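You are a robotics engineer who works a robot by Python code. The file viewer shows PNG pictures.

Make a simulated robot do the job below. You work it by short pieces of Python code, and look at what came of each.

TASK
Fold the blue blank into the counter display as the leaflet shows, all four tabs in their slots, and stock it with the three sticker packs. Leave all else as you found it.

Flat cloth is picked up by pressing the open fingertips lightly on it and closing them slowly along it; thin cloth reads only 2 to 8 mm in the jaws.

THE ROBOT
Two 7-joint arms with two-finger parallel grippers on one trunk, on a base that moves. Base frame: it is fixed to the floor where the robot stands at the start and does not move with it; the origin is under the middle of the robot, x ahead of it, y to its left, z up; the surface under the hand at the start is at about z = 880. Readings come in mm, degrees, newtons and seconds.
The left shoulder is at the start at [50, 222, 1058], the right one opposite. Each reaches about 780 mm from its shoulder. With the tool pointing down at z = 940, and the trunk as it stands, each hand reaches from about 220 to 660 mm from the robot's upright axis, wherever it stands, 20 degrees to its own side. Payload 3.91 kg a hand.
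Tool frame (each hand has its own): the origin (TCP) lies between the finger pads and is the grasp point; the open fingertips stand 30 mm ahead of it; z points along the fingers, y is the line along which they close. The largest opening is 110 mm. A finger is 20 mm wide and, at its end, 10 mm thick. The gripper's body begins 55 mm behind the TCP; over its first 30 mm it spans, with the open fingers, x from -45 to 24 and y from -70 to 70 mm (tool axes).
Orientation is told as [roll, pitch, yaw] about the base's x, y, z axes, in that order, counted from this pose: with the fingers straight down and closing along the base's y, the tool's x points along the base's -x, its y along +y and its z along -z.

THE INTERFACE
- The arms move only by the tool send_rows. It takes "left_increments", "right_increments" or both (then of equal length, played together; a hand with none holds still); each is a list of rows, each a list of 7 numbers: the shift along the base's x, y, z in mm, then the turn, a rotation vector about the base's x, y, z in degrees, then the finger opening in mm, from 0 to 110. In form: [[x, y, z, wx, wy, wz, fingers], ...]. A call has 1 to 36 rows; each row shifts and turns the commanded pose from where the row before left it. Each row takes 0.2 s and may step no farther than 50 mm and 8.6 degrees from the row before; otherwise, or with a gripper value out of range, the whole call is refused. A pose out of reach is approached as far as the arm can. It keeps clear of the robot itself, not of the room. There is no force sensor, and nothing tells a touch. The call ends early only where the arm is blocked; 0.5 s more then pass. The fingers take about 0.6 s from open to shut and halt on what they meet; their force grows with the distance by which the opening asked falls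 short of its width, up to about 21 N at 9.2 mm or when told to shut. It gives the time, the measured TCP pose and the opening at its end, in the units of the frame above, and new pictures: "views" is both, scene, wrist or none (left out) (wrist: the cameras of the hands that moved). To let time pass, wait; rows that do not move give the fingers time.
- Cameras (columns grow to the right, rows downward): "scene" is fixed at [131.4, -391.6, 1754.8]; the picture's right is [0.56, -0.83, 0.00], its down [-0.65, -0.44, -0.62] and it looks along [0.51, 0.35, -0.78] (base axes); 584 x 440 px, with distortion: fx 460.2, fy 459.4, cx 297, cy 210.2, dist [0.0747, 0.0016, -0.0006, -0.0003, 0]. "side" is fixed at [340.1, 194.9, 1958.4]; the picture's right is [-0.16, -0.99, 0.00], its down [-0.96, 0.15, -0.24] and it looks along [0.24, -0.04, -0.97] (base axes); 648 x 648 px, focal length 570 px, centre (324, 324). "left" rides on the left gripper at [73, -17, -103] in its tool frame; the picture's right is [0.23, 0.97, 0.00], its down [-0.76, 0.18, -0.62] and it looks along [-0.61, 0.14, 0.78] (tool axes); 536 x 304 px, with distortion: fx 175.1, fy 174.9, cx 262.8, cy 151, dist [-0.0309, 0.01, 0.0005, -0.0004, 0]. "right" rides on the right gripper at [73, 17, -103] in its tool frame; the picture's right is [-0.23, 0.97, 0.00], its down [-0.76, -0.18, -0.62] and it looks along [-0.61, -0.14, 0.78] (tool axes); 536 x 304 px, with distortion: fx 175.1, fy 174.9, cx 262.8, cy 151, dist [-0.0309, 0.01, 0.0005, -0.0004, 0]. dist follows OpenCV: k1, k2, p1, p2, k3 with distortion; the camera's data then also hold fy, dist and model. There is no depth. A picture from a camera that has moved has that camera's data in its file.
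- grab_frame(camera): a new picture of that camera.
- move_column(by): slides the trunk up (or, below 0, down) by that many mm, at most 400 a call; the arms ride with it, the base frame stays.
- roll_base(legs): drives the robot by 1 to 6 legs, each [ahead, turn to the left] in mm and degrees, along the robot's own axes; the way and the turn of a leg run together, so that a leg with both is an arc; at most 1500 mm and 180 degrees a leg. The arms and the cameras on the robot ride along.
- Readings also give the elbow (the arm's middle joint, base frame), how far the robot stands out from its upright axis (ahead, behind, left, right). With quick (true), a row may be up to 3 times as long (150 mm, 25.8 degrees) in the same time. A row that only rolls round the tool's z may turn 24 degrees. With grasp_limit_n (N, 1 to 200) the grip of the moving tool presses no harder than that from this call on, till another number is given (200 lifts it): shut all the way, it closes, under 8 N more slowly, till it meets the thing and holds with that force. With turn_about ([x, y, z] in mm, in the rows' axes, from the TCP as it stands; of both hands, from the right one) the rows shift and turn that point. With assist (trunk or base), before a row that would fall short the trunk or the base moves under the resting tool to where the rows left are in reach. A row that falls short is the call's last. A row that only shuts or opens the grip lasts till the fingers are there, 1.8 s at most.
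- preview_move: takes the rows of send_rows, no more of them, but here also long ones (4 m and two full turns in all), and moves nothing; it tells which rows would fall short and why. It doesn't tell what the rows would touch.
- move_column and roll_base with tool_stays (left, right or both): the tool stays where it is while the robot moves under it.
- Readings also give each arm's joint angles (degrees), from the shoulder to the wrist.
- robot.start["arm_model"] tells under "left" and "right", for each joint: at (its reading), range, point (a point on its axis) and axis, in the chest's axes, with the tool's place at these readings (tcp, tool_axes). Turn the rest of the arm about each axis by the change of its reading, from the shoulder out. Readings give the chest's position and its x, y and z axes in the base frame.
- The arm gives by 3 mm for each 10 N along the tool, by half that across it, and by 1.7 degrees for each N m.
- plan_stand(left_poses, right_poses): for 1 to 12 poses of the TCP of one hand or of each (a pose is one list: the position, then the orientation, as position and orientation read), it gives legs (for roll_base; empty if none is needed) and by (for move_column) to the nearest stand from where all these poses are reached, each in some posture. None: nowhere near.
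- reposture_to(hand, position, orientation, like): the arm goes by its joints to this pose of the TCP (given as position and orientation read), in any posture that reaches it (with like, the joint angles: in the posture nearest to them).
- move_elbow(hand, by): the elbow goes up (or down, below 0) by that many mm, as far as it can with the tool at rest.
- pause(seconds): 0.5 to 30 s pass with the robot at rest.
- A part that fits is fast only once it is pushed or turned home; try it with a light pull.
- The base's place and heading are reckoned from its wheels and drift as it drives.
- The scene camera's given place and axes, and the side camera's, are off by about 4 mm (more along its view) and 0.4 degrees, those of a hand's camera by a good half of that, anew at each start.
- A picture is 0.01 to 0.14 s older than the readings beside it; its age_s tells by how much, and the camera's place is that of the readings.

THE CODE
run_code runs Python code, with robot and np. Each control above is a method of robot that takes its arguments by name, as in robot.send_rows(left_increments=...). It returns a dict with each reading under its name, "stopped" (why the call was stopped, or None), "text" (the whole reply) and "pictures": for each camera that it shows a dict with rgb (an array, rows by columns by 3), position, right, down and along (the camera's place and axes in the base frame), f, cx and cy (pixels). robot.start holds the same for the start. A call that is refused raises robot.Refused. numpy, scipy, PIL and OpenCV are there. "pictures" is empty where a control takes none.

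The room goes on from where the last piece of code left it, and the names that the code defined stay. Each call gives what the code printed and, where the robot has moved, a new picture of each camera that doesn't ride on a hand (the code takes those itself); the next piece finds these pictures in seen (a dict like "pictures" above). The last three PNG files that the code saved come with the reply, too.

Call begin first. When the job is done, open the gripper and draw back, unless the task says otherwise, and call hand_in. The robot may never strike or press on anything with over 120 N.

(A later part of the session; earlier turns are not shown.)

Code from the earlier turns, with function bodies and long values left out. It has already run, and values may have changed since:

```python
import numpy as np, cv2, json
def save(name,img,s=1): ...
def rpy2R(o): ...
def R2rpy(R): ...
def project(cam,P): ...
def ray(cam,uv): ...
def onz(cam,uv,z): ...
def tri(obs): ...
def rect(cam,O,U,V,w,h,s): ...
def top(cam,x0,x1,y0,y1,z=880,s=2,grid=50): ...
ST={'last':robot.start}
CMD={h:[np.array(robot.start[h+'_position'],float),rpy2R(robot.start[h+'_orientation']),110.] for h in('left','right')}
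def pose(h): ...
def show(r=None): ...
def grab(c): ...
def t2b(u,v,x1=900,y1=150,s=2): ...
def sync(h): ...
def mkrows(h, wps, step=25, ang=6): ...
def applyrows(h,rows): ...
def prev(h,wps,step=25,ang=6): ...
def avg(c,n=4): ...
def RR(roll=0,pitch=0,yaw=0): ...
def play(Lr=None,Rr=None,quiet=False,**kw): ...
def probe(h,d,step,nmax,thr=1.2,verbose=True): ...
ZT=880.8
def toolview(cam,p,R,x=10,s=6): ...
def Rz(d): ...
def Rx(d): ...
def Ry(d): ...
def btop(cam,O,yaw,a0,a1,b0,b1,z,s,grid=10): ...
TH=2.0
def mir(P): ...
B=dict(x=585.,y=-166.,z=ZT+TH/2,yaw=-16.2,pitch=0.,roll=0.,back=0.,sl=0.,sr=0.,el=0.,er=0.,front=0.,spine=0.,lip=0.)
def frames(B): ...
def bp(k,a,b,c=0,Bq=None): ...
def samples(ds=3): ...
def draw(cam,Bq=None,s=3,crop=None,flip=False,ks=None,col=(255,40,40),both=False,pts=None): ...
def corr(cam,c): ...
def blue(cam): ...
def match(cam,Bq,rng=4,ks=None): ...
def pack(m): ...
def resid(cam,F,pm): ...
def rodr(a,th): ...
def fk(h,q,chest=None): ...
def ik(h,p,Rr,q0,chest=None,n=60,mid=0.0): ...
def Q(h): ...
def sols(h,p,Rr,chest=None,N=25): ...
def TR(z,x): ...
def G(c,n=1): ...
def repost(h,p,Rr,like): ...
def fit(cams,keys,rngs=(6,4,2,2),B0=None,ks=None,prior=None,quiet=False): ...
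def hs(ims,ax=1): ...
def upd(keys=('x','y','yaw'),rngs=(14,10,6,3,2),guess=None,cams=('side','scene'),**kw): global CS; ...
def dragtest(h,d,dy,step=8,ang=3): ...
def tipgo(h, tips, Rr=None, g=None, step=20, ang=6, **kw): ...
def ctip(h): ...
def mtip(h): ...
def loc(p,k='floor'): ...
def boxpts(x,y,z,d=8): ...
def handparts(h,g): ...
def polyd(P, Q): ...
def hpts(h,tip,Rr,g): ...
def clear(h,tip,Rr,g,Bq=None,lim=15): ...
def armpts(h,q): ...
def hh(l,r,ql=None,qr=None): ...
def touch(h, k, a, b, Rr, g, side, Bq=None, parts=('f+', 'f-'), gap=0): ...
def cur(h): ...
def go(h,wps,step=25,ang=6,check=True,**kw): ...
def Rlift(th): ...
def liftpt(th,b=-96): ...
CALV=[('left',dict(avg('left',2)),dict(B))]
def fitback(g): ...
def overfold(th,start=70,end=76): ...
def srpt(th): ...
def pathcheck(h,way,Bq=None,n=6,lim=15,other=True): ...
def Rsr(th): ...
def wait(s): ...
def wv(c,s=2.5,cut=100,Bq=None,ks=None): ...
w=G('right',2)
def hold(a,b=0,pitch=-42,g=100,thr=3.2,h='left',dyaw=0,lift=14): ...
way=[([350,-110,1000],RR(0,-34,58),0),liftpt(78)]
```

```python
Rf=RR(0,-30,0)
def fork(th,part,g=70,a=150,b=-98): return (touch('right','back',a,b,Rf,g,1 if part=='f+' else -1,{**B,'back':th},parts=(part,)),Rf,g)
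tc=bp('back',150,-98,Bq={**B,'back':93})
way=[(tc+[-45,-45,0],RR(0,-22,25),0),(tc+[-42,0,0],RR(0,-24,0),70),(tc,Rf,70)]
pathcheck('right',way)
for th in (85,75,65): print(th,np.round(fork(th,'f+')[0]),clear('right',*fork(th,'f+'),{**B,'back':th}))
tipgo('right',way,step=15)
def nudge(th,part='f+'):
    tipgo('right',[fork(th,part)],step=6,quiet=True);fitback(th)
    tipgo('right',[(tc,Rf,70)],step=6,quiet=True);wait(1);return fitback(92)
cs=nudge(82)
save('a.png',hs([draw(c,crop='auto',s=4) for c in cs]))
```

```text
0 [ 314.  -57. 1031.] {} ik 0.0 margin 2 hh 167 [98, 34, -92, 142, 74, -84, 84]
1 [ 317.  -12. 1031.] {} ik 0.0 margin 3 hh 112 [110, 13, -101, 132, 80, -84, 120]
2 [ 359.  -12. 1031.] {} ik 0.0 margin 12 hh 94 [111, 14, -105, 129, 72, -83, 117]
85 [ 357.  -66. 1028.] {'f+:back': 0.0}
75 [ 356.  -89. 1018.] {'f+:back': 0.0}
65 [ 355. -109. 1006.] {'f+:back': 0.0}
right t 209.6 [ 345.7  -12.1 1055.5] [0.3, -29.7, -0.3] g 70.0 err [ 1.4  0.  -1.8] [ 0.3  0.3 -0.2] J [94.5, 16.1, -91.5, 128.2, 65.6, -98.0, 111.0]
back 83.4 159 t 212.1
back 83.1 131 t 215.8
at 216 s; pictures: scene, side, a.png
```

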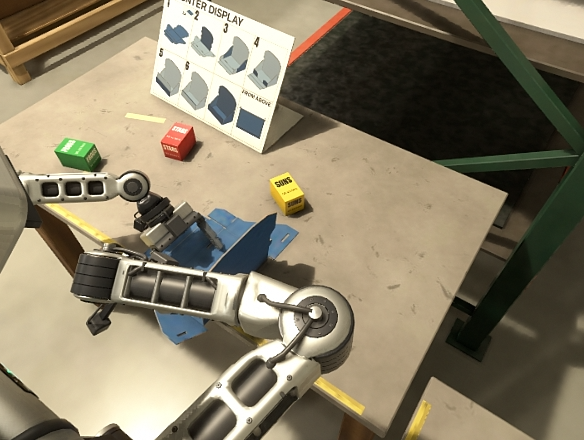

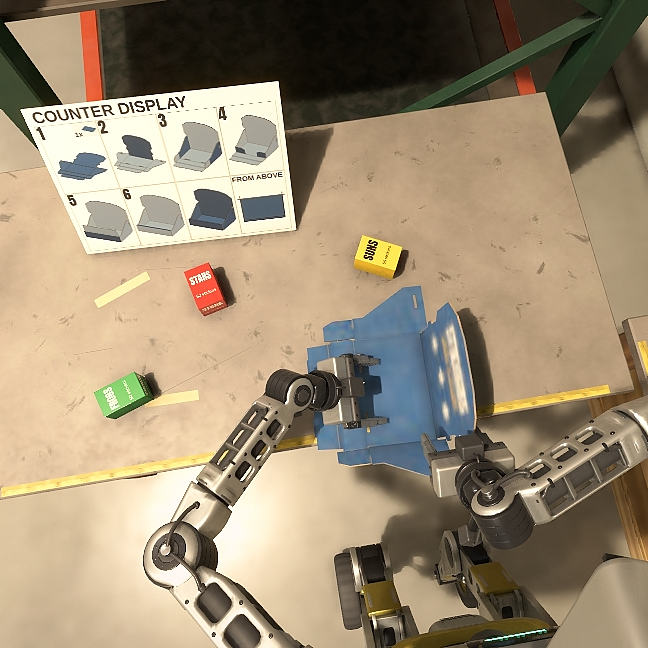

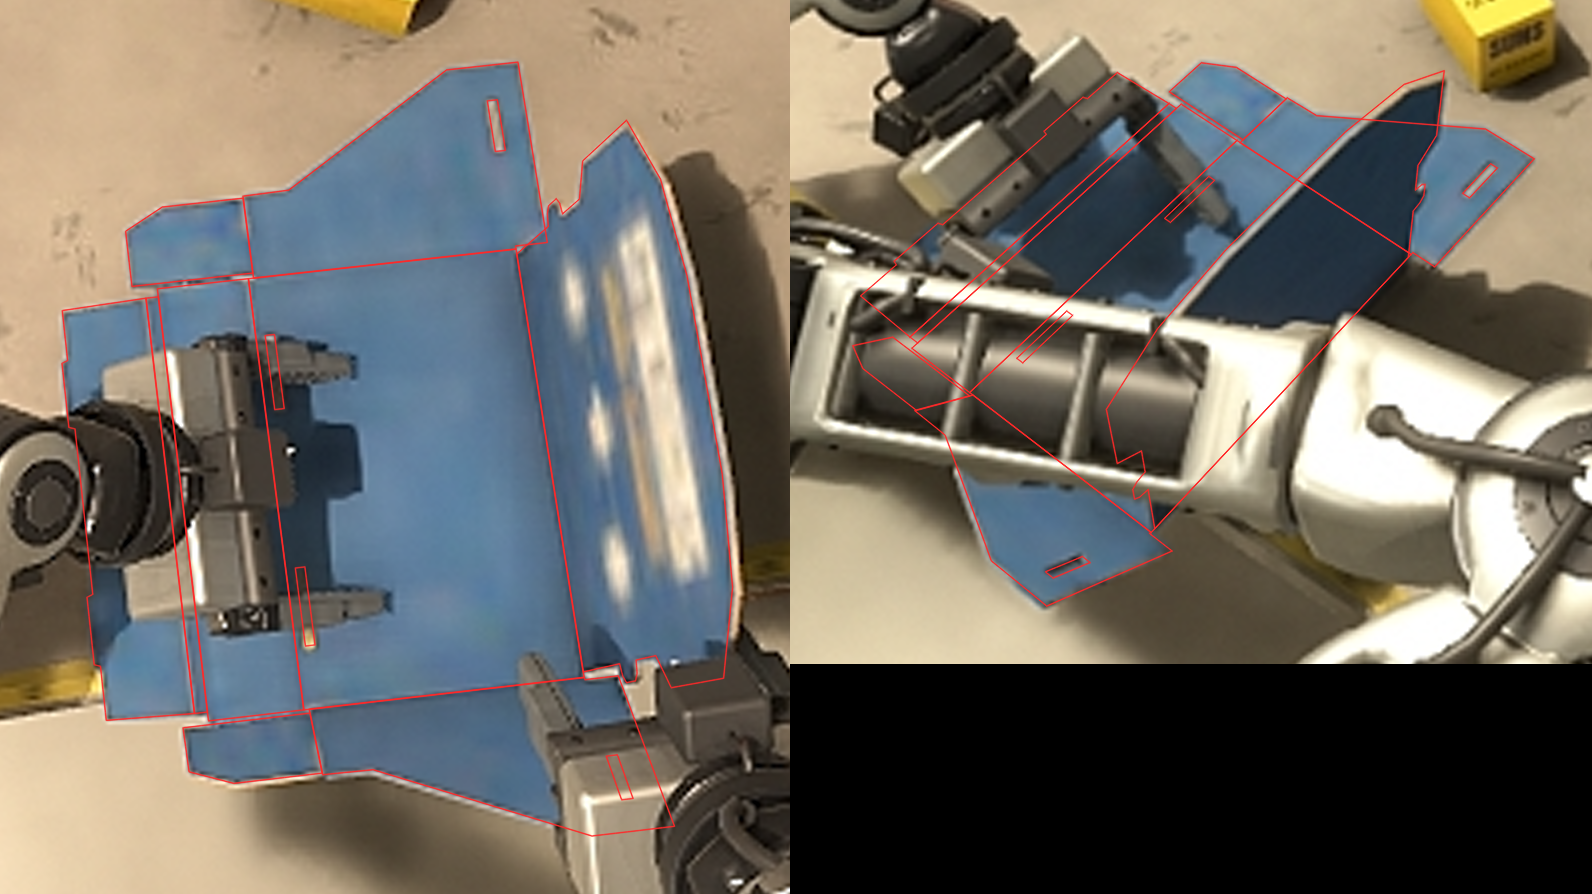

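```python
for th in(87,88.5,89.5,90.3,91,91.7,92.4):
    tipgo('right',[fork(th,'f-')],step=3,quiet=True);cs=fitback(min(th,90))
    if B['back']>89.6:break
tc=bp('back',150,-98)
tipgo('right',[(tc,Rf,70),(tc+[-42,0,0],RR(0,-24,0),70),(tc+[-45,-60,-10],RR(0,-22,30),0),([320,-110,960],RR(0,-35,60),0)],step=12)
upd(keys=('x','y','yaw','back','sr'),rngs=(3,2,2))
for c in CS.values(): fit([c],['back'],rngs=(3,2),ks=['back'])
save('a.png',hs([draw(c,crop='auto',s=4) for c in CS.values()]))
```

```text
back 88.1 139 t 217.3
back 89.7 145 t 217.9
right hand would fall short: row 14, 15, 16, 17, 18, 20 (row 14: joint 4 at its end (1 is at the shoulder); short by 10.0 mm and 4.0 degrees; another posture of the arm reaches the last pose; with assist the robot looks for a place from which the rows are in reach)
Traceback (most recent call last):
  File "code45", line 6, in <module>
    tipgo('right',[(tc,Rf,70),(tc+[-42,0,0],RR(0,-24,0),70),(tc+[-45,-60,-10],RR(0,-22,30),0),([320,-110,960],RR(0,-35,60),0)],step=12)
    ~~~~~^^^^^^^^^^^^^^^^^^^^^^^^^^^^^^^^^^^^^^^^^^^^^^^^^^^^^^^^^^^^^^^^^^^^^^^^^^^^^^^^^^^^^^^^^^^^^^^^^^^^^^^^^^^^^^^^^^^^^^^^^^^^^^
  File "code23", line 10, in tipgo
    return go(h,w,step=step,ang=ang,**kw)
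  File "code30", line 14, in go
    if 'every row is in reach' not in tx: print(tx);raise RuntimeError('preview')
                                                    ^^^^^^^^^^^^^^^^^^^^^^^^^^^^^
RuntimeError: preview
at 218 s; pictures: scene, side
```

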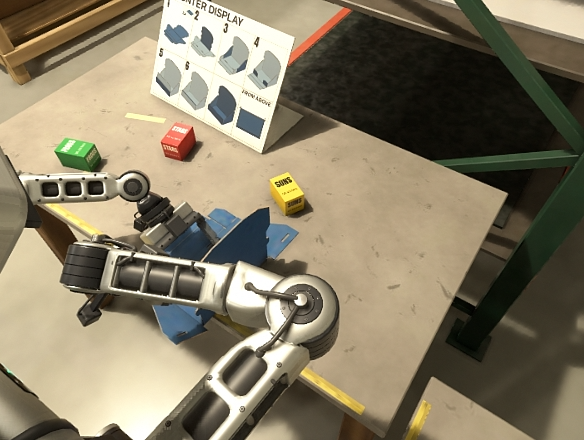

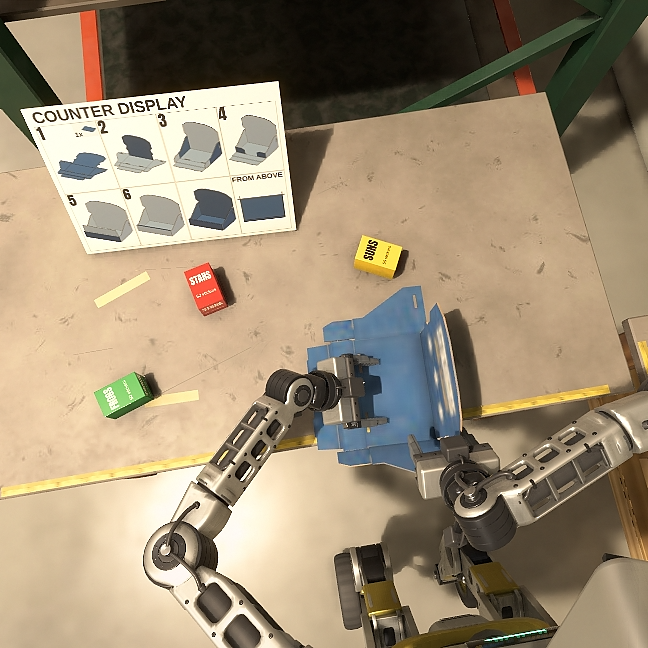

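```python
tipgo('right',[(tc,Rf,70),(tc+[-36,0,0],RR(0,-15,0),70),(tc+[-38,-60,-10],RR(0,-12,30),0),([325,-110,950],RR(0,-30,60),0)],step=12)
upd(keys=('x','y','yaw','back','sr'),rngs=(3,2,2))
for c in CS.values(): fit([c],['back'],rngs=(3,2),ks=['back'])
hold(-42,-10,-42,thr=3.5)
upd(keys=('x','y','yaw','back','sr'),rngs=(3,2,2))
def rigid(k,ps,B0,B1):
    Ra,ta=frames(B0)[k];Rb,tb=frames(B1)[k];M=Rb@Ra.T
    return (tb+M@(ps[0]-ta),M@ps[1],ps[2])
B90={**B,'sr':90};R90=RR(0,-48,60);P90=(touch('right','sr',-18,-166,R90,0,-1,B90),R90,0)
def srpt(th): return rigid('sr',P90,B90,{**B,'sr':th})
qr=Q('right')
for th in(36,45,60,75,85,90,93):
    Bq={**B,'sr':th};t,Rr,_=srpt(th)
    qr,e,m=ik('right',t-Rr[:,2]*30,Rr,qr,mid=.2)
    print(th,np.round(t),np.round(R2rpy(Rr)),clear('right',t,Rr,0,Bq,lim=25),np.round(qr),round(e,1),round(m),'hh',hh(cur('left'),(t,Rr,0),Q('left'),qr))
s0=srpt(36);way=[([300,-95,900],RR(0,-45,62),0),(s0[0]+[-8,-50,-5],s0[1],0),s0]
pathcheck('right',way)
```

```text
right t 222.5 [ 317.8 -121.6  975.2] [0.2, -29.9, 59.7] g 0.0 err [ 0.3  1.4 -0.8] [ 0.   0.2 -0.2] J [74.4, 63.9, -91.6, 141.4, 62.8, -57.6, 22.1]
{'x': 456.6, 'y': -24.4, 'yaw': -92.7, 'back': 89.7, 'sr': 43.9} [(437, 0.17), (429, 0.25)]
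{'back': 89.8} [(138, 0.23)]
{'back': 88.4} [(142, 0.23)]
left holds [-42.3  -9.1   7.3] press [0.7 0.5 3.9]
{'x': 456.6, 'y': -24.4, 'yaw': -92.7, 'back': 89.7, 'sr': 44.0} [(411, 0.15), (481, 0.25)]
36 [296.   1. 909.] [-81. -43. 123.] {'f+:sr': 8.9, 'f-:sr': 0.0} [ 17.  45. -92. 127. -72. -49.  48.] 0.0 17 hh 88
45 [301.   1. 918.] [-70. -48. 115.] {'f+:sr': 8.9, 'f-:sr': 0.0} [ 14.  46. -84. 133. -54. -46.  38.] 0.0 11 hh 85
60 [312.   0. 930.] [-47. -53.  97.] {'f+:sr': 8.9, 'f-:sr': 0.0} [ 21.  46. -79. 140. -22. -51.  29.] 0.0 4 hh 79
75 [326.  -0. 940.] [-22. -53.  77.] {'f+:sr': 8.9, 'f-:back': 17.5, 'f-:sr': 0.0} [ 31.  46. -74. 141.   8. -56.  27.] 0.0 3 hh 68
85 [337.  -1. 944.] [ -7. -50.  65.] {'f+:back': 18.6, 'f+:sr': 8.9, 'f-:back': 8.7, 'f-:sr': 0.0, 'body:back': 22.4} [ 38.  46. -70. 139.  28. -57.  26.] 0.0 5 hh 60
90 [343.  -1. 946.] [  0. -48.  60.] {'f+:back': 14.2, 'f+:sr': 8.9, 'f-:back': 4.3, 'f-:sr': 0.0, 'body:back': 16.2} [ 41.  45. -69. 137.  37. -57.  25.] 0.0 7 hh 57
93 [346.  -1. 946.] [  4. -47.  57.] {'f+:back': 11.0, 'f+:sr': 8.9, 'f-:back': 1.1, 'f-:sr': 0.0, 'body:back': 12.4} [ 43.  45. -68. 135.  42. -57.  24.] 0.0 9 hh 56
0 [300 -95 900] {} ik 0.0 margin 2 hh 132 [47, 71, -87, 141, 36, -35, 21]
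1 [288. -49. 904.] {} ik 0.0 margin 1 hh 118 [-2, 54, -72, 129, -85, -37, 58]
2 [296.   1. 909.] {'f-:sr': 10.0} ik 0.0 margin 15 hh 88 [-1, 43, -72, 127, -74, -37, 43]
at 227 s; pictures: scene, side
```

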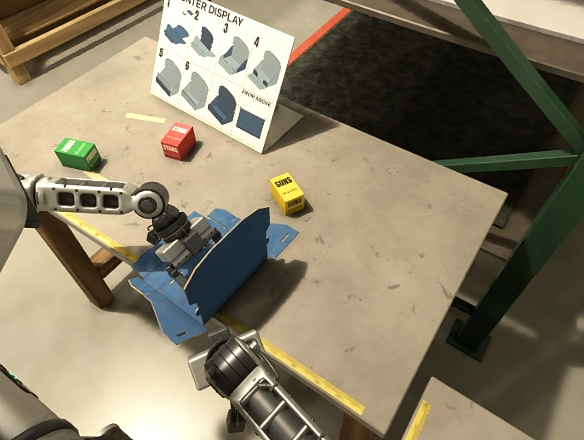

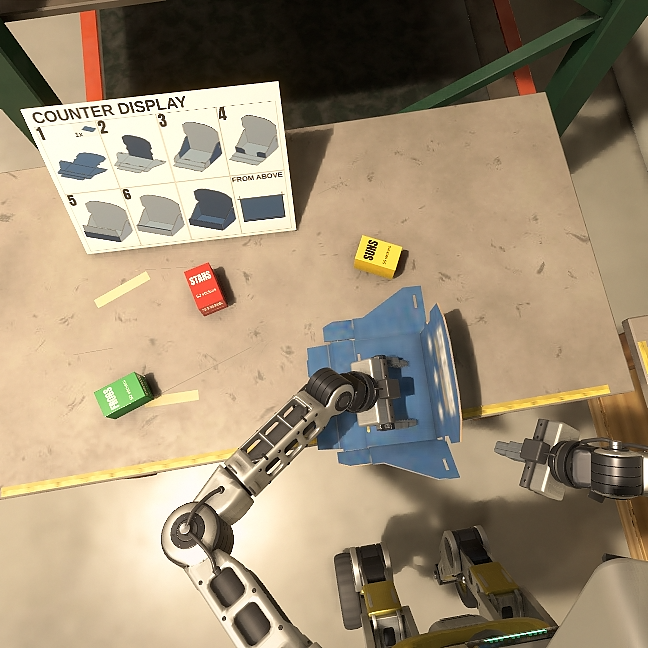

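```python
B['back']=89.3
P90=(touch('right','sr',-26,-168,R90,0,-1,B90),R90,0)
s0=srpt(36);way=[([300,-95,895],RR(0,-45,66),0),(s0[0]+[-8,-50,-5],s0[1],0),s0]
tipgo('right',way,step=15)
tipgo('right',[srpt(th) for th in(42,48,54,60,66,72,77,81)],step=5,ang=4)
upd(keys=('x','y','yaw','back','sr'),guess=dict(sr=81),rngs=(4,3,2))
w=G('right',3);wl=G('left',3)
save('w.png',wv(w,3.5,120));save('a.png',hs([draw(c,crop='auto',s=4) for c in CS.values()]));save('l.png',wv(wl,2.5,100))
```

```text
right hand would fall short: row 15, 16, 17, 18, 19 (row 15: the arm would meet the robot's body; short by 5.0 mm and 5.0 degrees; no clear posture reaches the last pose from here; it does with the base -100.0 mm ahead and 0.0 to the left; it does with the tool turned by [-6.0, 9.0, 10.0] degrees about the base axes; with assist the robot looks for a place from which the rows are in reach)
Traceback (most recent call last):
  File "code47", line 5, in <module>
    tipgo('right',way,step=15)
    ~~~~~^^^^^^^^^^^^^^^^^^^^^
  File "code23", line 10, in tipgo
    return go(h,w,step=step,ang=ang,**kw)
  File "code30", line 14, in go
    if 'every row is in reach' not in tx: print(tx);raise RuntimeError('preview')
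                                                    ^^^^^^^^^^^^^^^^^^^^^^^^^^^^^
RuntimeError: preview
at 227 s; pictures: scene, side
```

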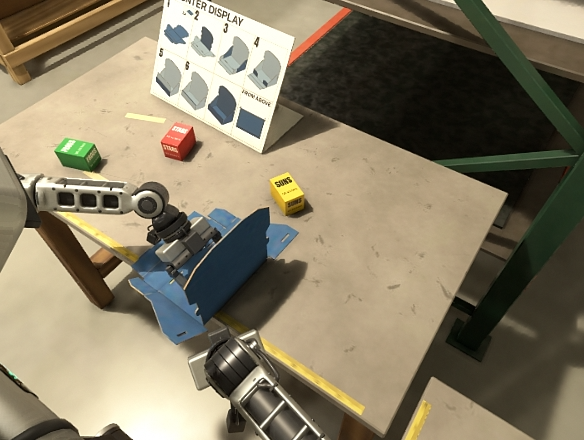

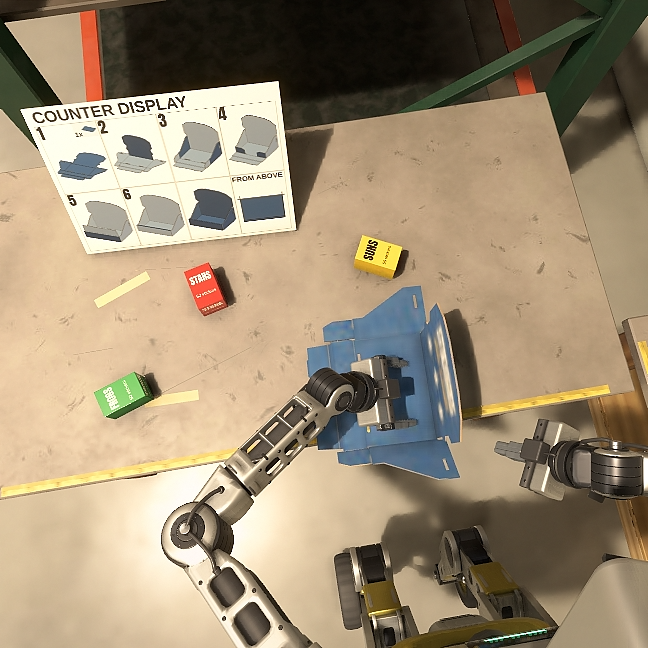

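```python
def touchc(h,k,a,b,Rr,g,side,Bq=None,parts=('f+','f-'),gap=0):
    Rk,tk=frames(Bq or B)[k];P=np.vstack([v for n,v in hpts(h,np.zeros(3),Rr,g).items() if n in parts]);c=side*(P@Rk[:,2]);e=P[c<c.min()+.05].mean(0)
    return tk+Rk@np.array([a,b,side*(TH/2+gap)])-e
def srpt(th):
    Rr=RR(0,np.interp(th,[40,90],[-74,-48]),np.interp(th,[40,90],[66,60]));return (touchc('right','sr',-22,-162,Rr,0,-1,{**B,'sr':th}),Rr,0)
qr=Q('right')
for th in(36,45,60,75,85,90,93):
    Bq={**B,'sr':th};t,Rr,_=srpt(th)
    qr,e,m=ik('right',t-Rr[:,2]*30,Rr,qr,mid=.2)
    print(th,np.round(t),np.round(R2rpy(Rr)),clear('right',t,Rr,0,Bq,lim=25),np.round(qr),round(e,1),round(m),'hh',hh(cur('left'),(t,Rr,0),Q('left'),qr))
s0=srpt(36);way=[([300,-95,895],RR(0,-48,68),0),(s0[0]+[-8,-50,-5],s0[1],0),s0]
pathcheck('right',way)
tipgo('right',way,step=15)
tipgo('right',[srpt(th) for th in(42,48,54,60,66,72,77,81)],step=5,ang=4)
upd(keys=('x','y','yaw','back','sr'),guess=dict(sr=81),rngs=(4,3,2))
w=G('right',3);wl=G('left',3)
save('w.png',wv(w,3.5,120));save('a.png',hs([draw(c,crop='auto',s=4) for c in CS.values()]));save('l.png',wv(wl,2.5,100))
```

```text
36 [326.  82. 883.] [  0. -74.  66.] {'f+:sr': 7.7, 'f-:floor': 24.1, 'f-:sr': 0.0, 'body:floor': 7.2, 'body:back': 0.0, 'body:sr': 0.0, 'body:table': 24.1, 'wrist:sr': 21.6} [ 26.  37. -79. 116. -10. -15.  44.] 0.0 28 hh 49
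45 [310.  33. 904.] [  0. -71.  65.] {'f+:sr': 8.4, 'f-:sr': 0.0, 'body:sr': 6.4} [ 27.  48. -79. 127.  -6. -17.  43.] 0.0 17 hh 64
60 [322.  30. 911.] [ -0. -64.  64.] {'f+:sr': 8.4, 'f-:sr': 0.0, 'body:back': 19.9, 'body:sr': 5.7} [ 37.  47. -83. 130.   7. -29.  39.] 0.0 14 hh 52
75 [328.   3. 931.] [  0. -56.  62.] {'f+:sr': 8.7, 'f-:back': 18.4, 'f-:sr': 0.0} [ 44.  51. -82. 136.  22. -40.  34.] 0.0 8 hh 61
85 [338.   2. 933.] [  0. -51.  61.] {'f+:back': 20.0, 'f+:sr': 8.9, 'f-:back': 10.0, 'f-:sr': 0.0, 'body:back': 19.4} [ 47.  48. -79. 136.  30. -49.  32.] 0.0 8 hh 55
90 [343.   2. 934.] [  0. -48.  60.] {'f+:back': 15.5, 'f+:sr': 8.9, 'f-:back': 5.6, 'f-:sr': 0.0, 'body:back': 12.9} [ 47.  46. -77. 135.  34. -53.  30.] 0.0 9 hh 52
93 [346.   1. 934.] [  0. -48.  60.] {'f+:back': 12.8, 'f+:sr': 8.9, 'f-:back': 2.8, 'f-:sr': 0.0, 'body:back': 11.9} [ 45.  46. -75. 135.  35. -53.  28.] 0.0 9 hh 50
0 [300 -95 895] {} ik 0.0 margin 2 hh 131 [48, 72, -89, 137, 47, -26, 5]
1 [318.  32. 878.] {'f-:sr': 9.0, 'body:sr': 1.0} ik 0.0 margin 9 hh 61 [17, 45, -69, 119, 13, -8, 18]
2 [326.  82. 883.] {'f-:sr': 5.9, 'body:sr': 0.0, 'body:back': 0.0, 'f+:sr': 13.6, 'body:floor': 7.2} ik 0.0 margin 25 hh 49 [18, 35, -70, 116, 12, -15, 17]
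right t 230.7 [313.5  57.4 889.3] [0.7, -74.2, 65.5] g 0.0 err [-0.7  1.3 -1.9] [0.3 0.1 0.2] J [20.6, 35.7, -72.9, 115.6, 5.2, -14.3, 25.9]
right t 237.1 [321.4 -17.6 950.6] [1.0, -52.2, 60.5] g 0.0 err [-0.7  0.9 -0.2] [-0.1  0.8  0.2] J [42.4, 48.8, -76.9, 136.1, 29.5, -46.5, 29.2]
{'x': 456.4, 'y': -25.5, 'yaw': -92.6, 'back': 88.6, 'sr': 85.8} [(91, 1.45), (164, 1.05)]
at 237 s; pictures: scene, side, w.png, a.png, l.png
```

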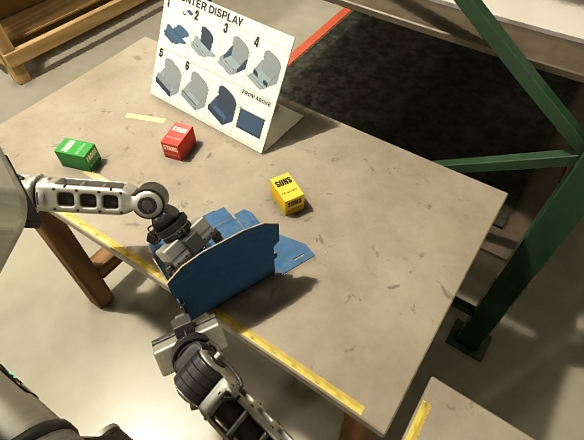

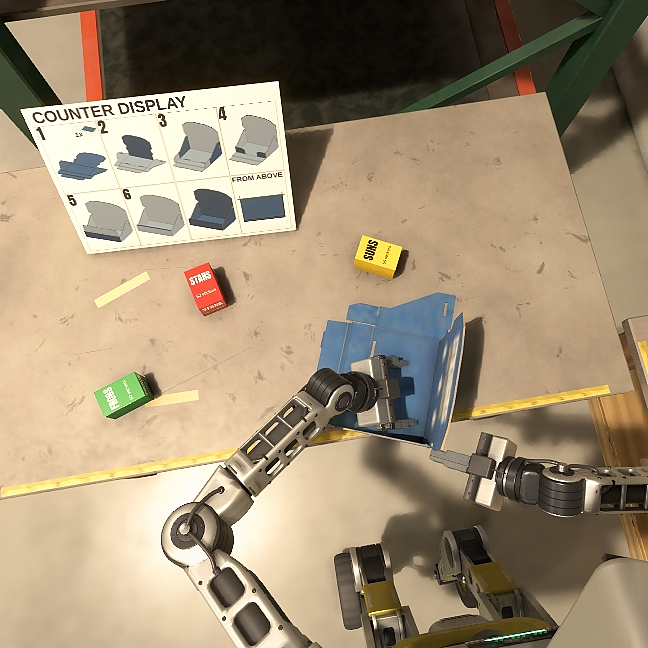

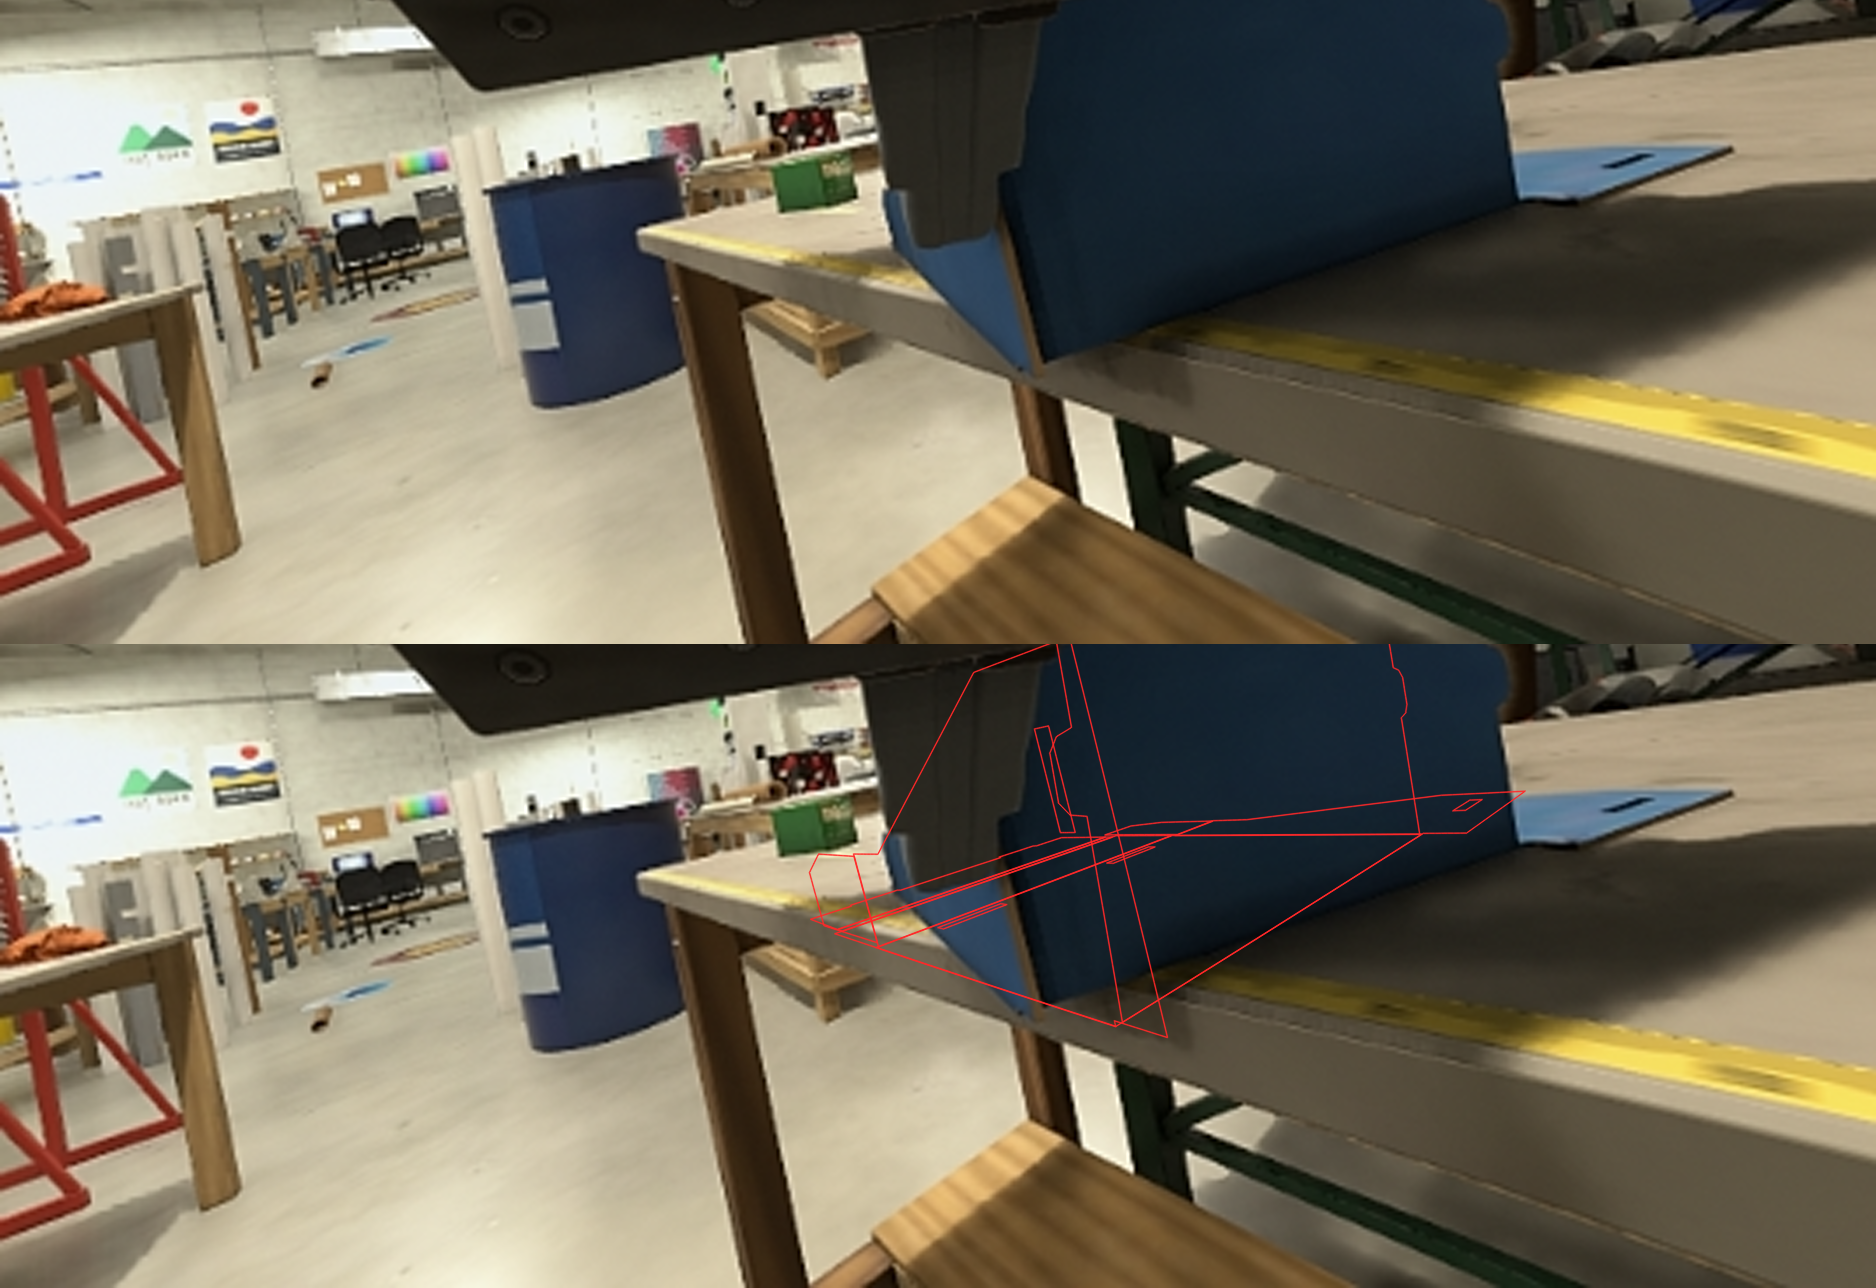

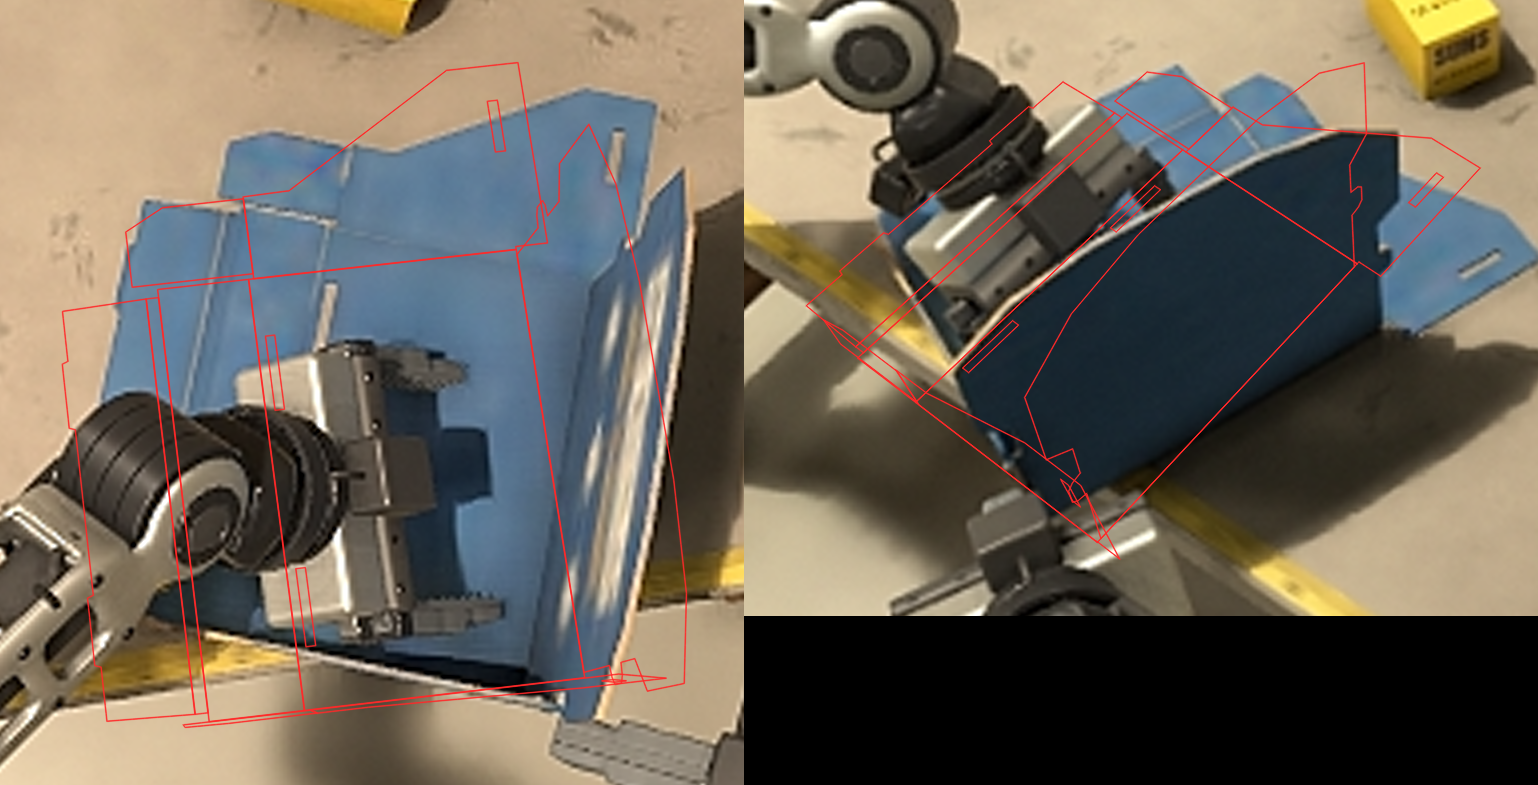

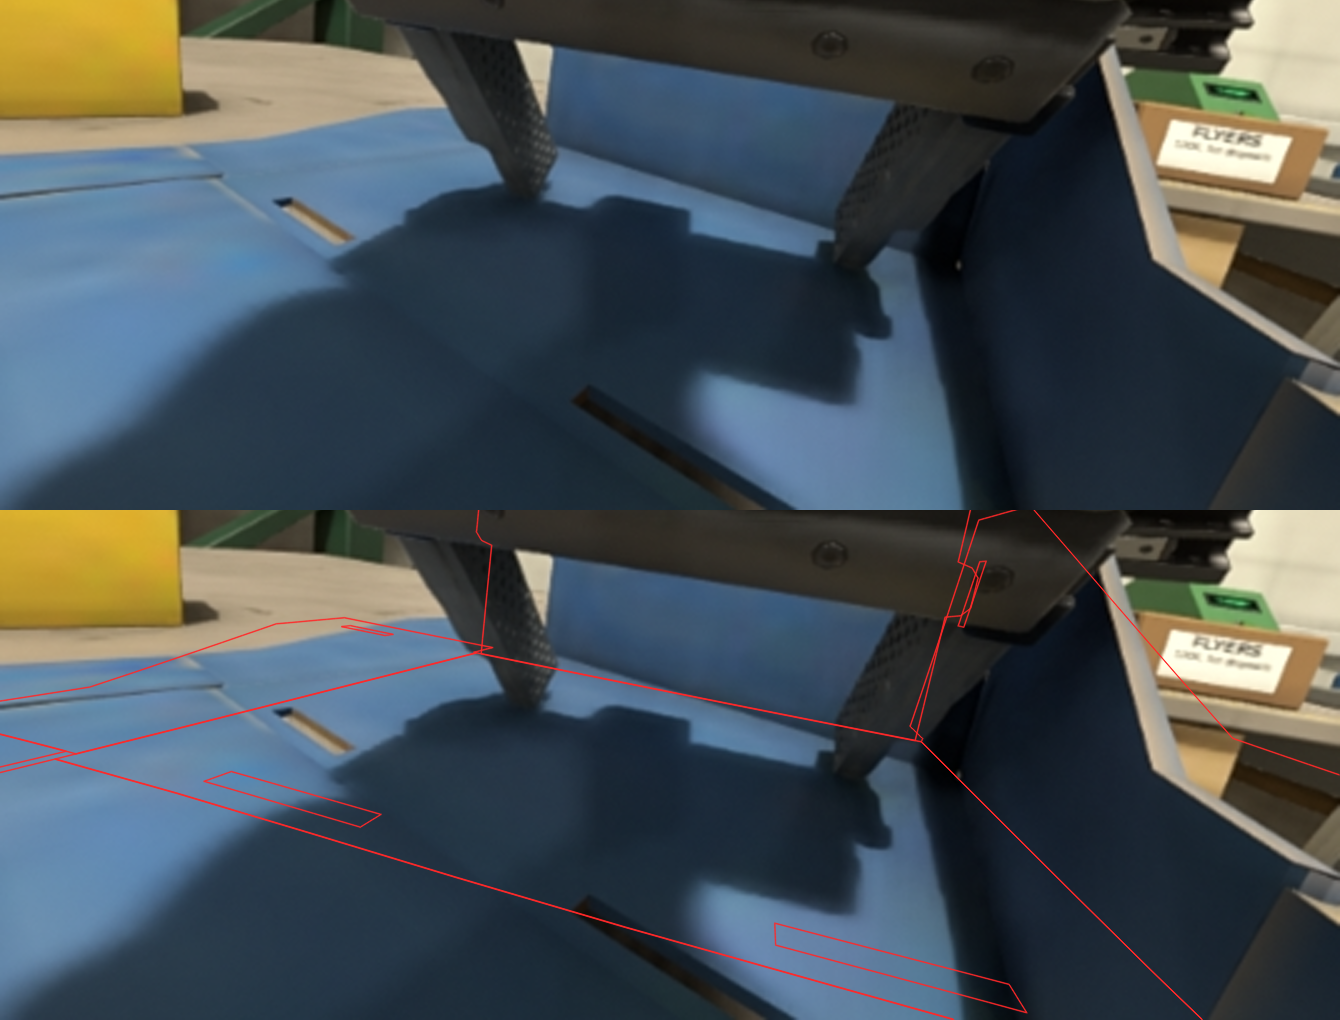

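```python
S=G('side');pa=onz(S,[[438.5,337.5],[423.5,432]],ZT+1);print(pa)
print(onz(S,[[455,295.5],[327,319.5]],ZT+1))
pa=onz(S,[[455,295.5],[327,319.5]],ZT+1);la=np.array([[15.5,195.5],[-220.5,96.5]])
yaw=np.degrees(np.arctan2(*(pa[0]-pa[1])[1::-1])-np.arctan2(*(la[0]-la[1])[::-1]));o=pa[0]-Rz(yaw)@[*la[0],0];print(yaw,o)
upd(keys=('x','y','yaw','back','sr'),guess=dict(x=o[0],y=o[1],yaw=yaw,sr=83,back=89),rngs=(8,5,3,2))
for c in CS.values(): fit([c],['back'],rngs=(3,2),ks=['back'])
print(np.round(loc(mtip('right'),'sr'),1),np.round(loc(mtip('left')),1),clear('right',*cur('right')),clear('left',*cur('left')))
save('w.png',wv(G('right',2),3,120));save('a.png',hs([draw(c,crop='auto',s=4) for c in CS.values()]));save('l.png',wv(G('left',2),2.5,100))
```

```text
[[541.79404284 -62.33747704 881.8       ]
 [370.90835216   1.95620697 881.8       ]]
[[ 619.41212237 -111.70052878  881.8       ]
 [ 611.00669859  143.65660533  881.8       ]]
-110.87234931289878 [442.26396188 -27.56356167 881.8       ]
{'x': 443.1, 'y': -28.9, 'yaw': -110.9, 'back': 89.7, 'sr': 83.9} [(365, 0.27), (490, 0.23)]
{'back': 89.7} [(121, 0.23)]
{'back': 88.4} [(172, 0.19)]
[   9.5 -153.8   -7.2] [-45.9 -11.2   7.7] {'f+:back': 5.2, 'f+:sr': 3.1, 'f-:back': 3.3, 'f-:sr': 0.0} {'f+:floor': 0.0, 'f+:table': -2.8, 'f-:floor': 0.0, 'f-:table': -2.8, 'body:sr': 5.2, 'cam:er': 4.7}
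at 237 s; pictures: w.png, a.png, l.png
```

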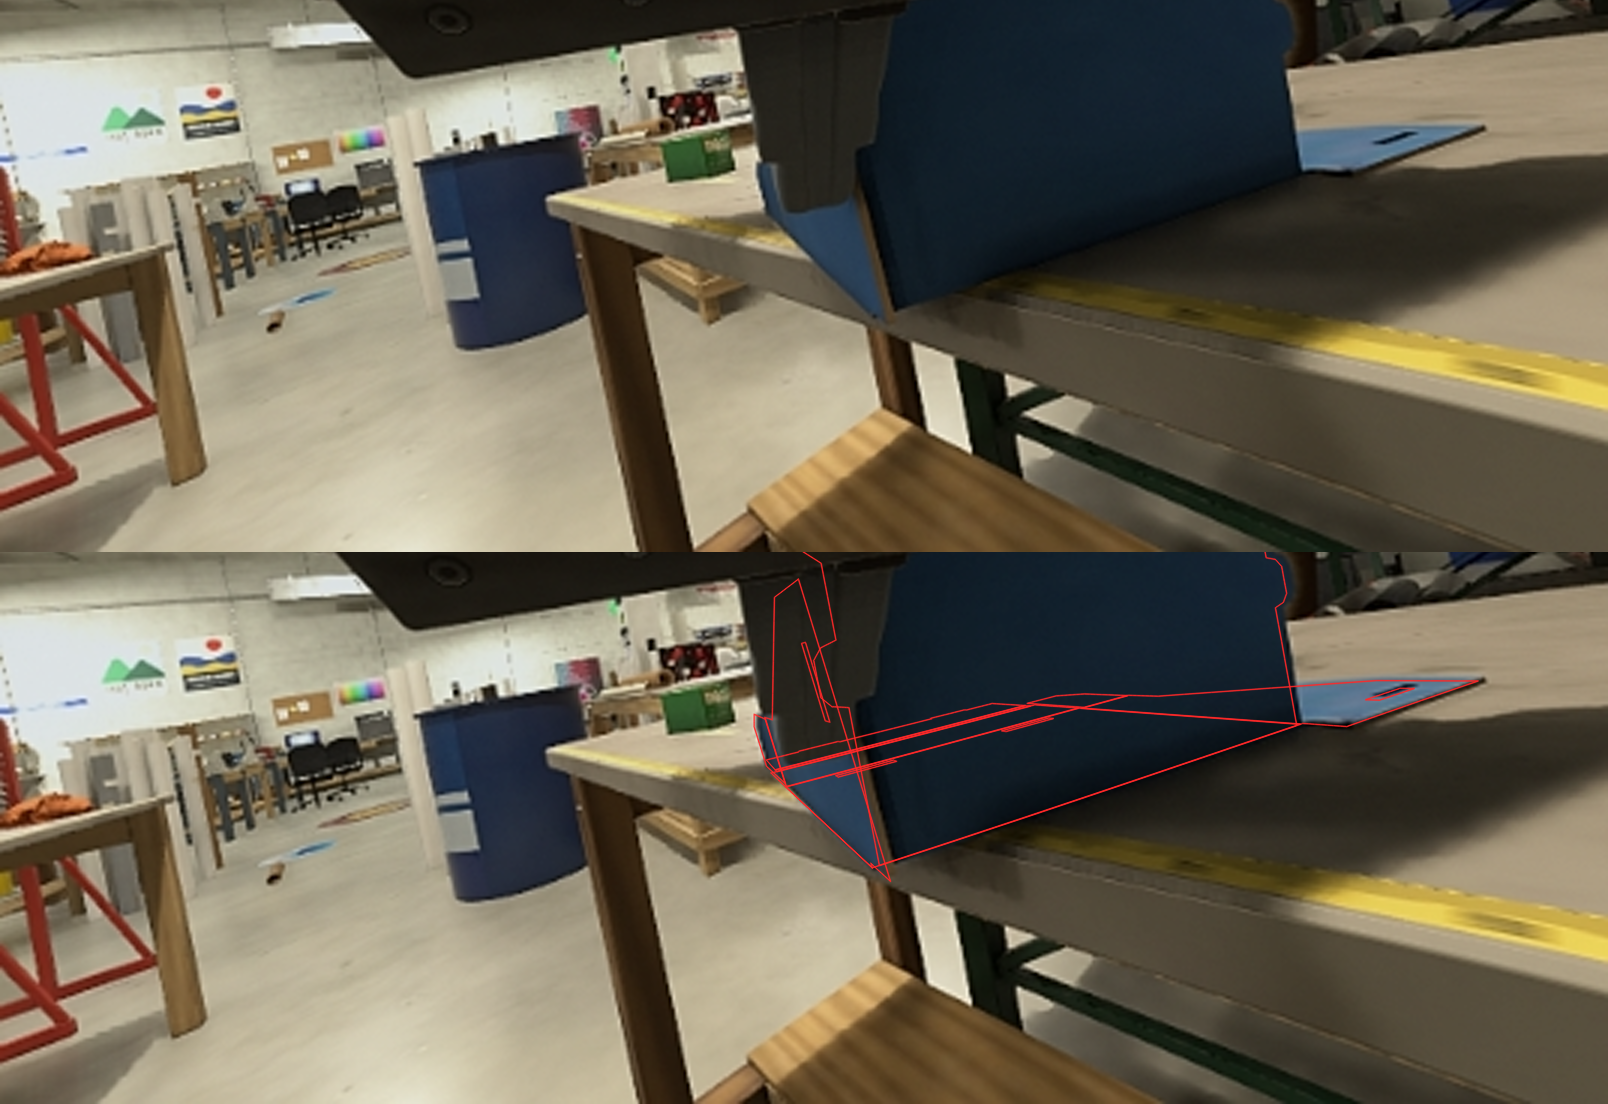

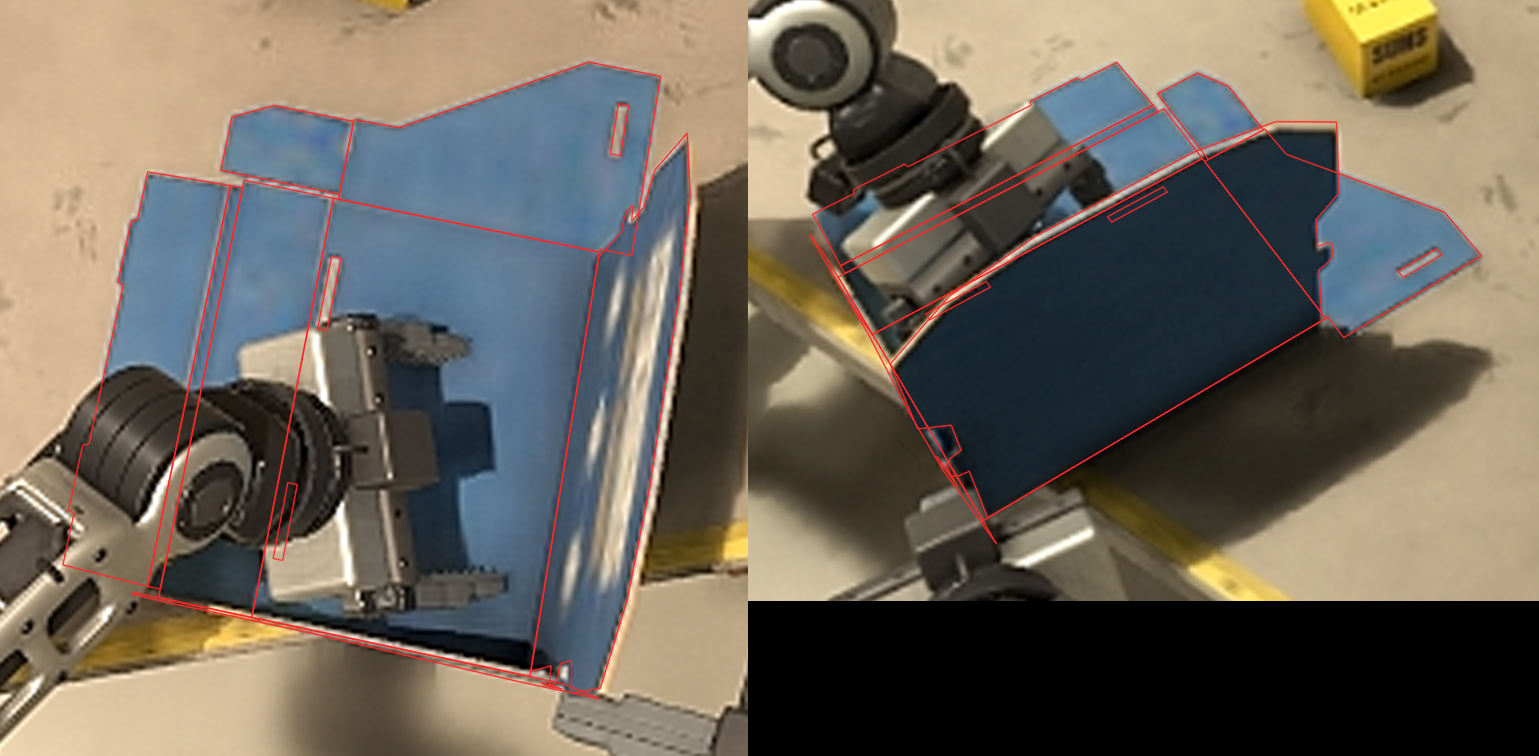

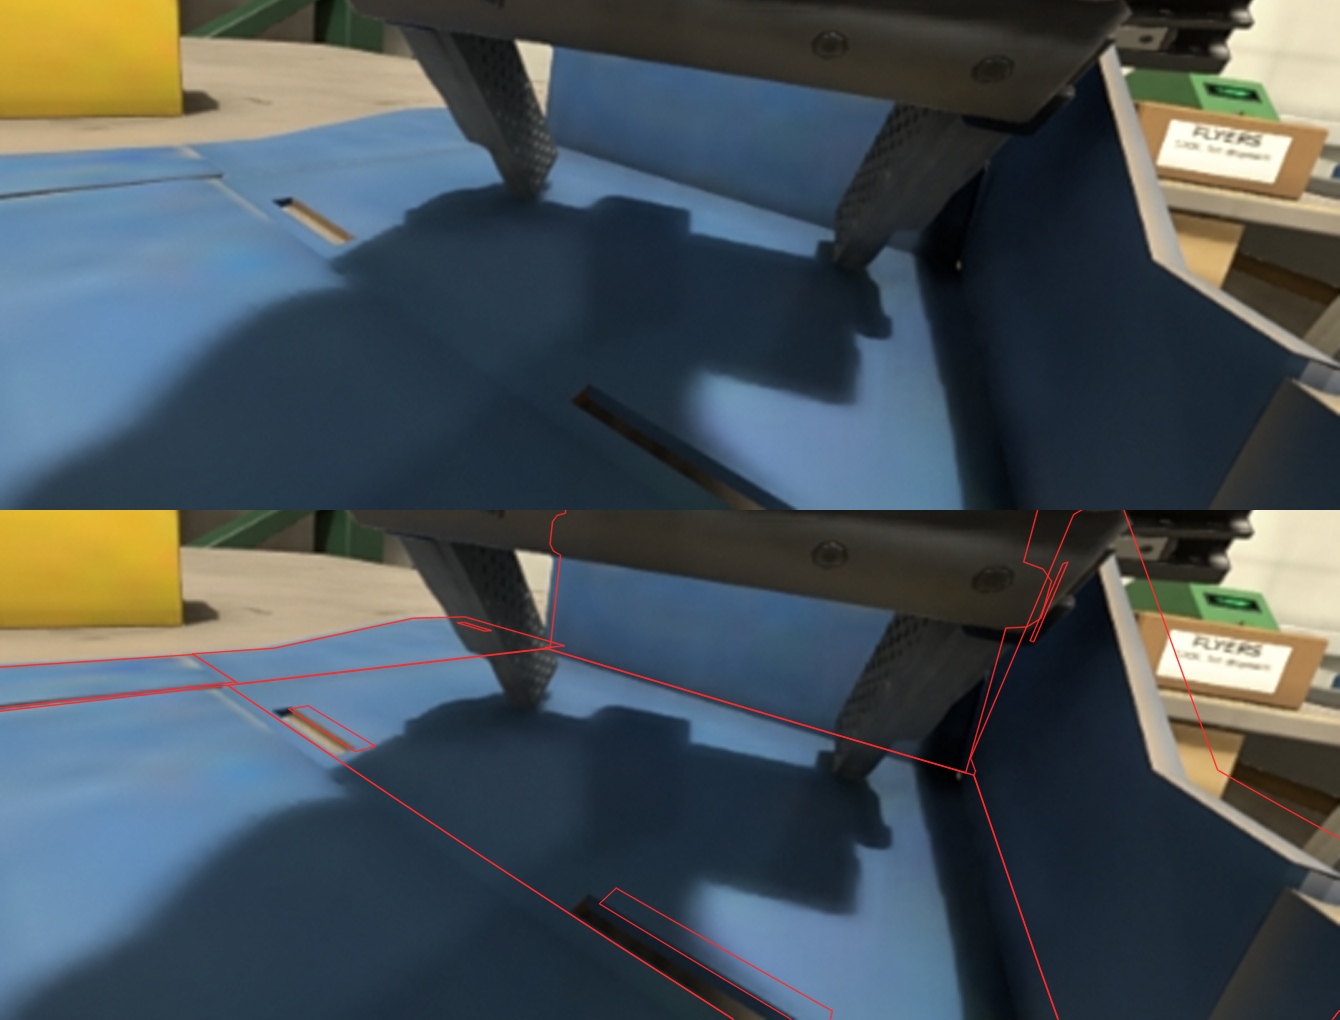

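```python
n=-frames(B)['floor'][0][:,1]
t=ctip('right')
tipgo('right',[t+n*10+[0,0,-1],t+n*25+[0,0,-7],t+n*45+[0,0,-22]],step=5)
w=G('right',2)
upd(keys=('x','y','yaw','back','sr'),guess=dict(sr=60),rngs=(14,8,5,3,2))
save('w.png',wv(w,3,120));save('a.png',hs([draw(c,crop='auto',s=4) for c in CS.values()]))
```

```text
right t 240.0 [ 2.808e+02 -6.000e-01  9.285e+02] [0.9, -52.4, 60.6] g 0.0 err [ 0.7  1.8 -0.3] [0.  0.6 0.2] J [33.4, 45.1, -79.0, 138.4, 16.1, -50.2, 32.8]
{'x': 442.9, 'y': -28.4, 'yaw': -111.1, 'back': 89.6, 'sr': 54.5} [(397, 0.22), (495, 0.23)]
at 240 s; pictures: scene, side, w.png, a.png
```

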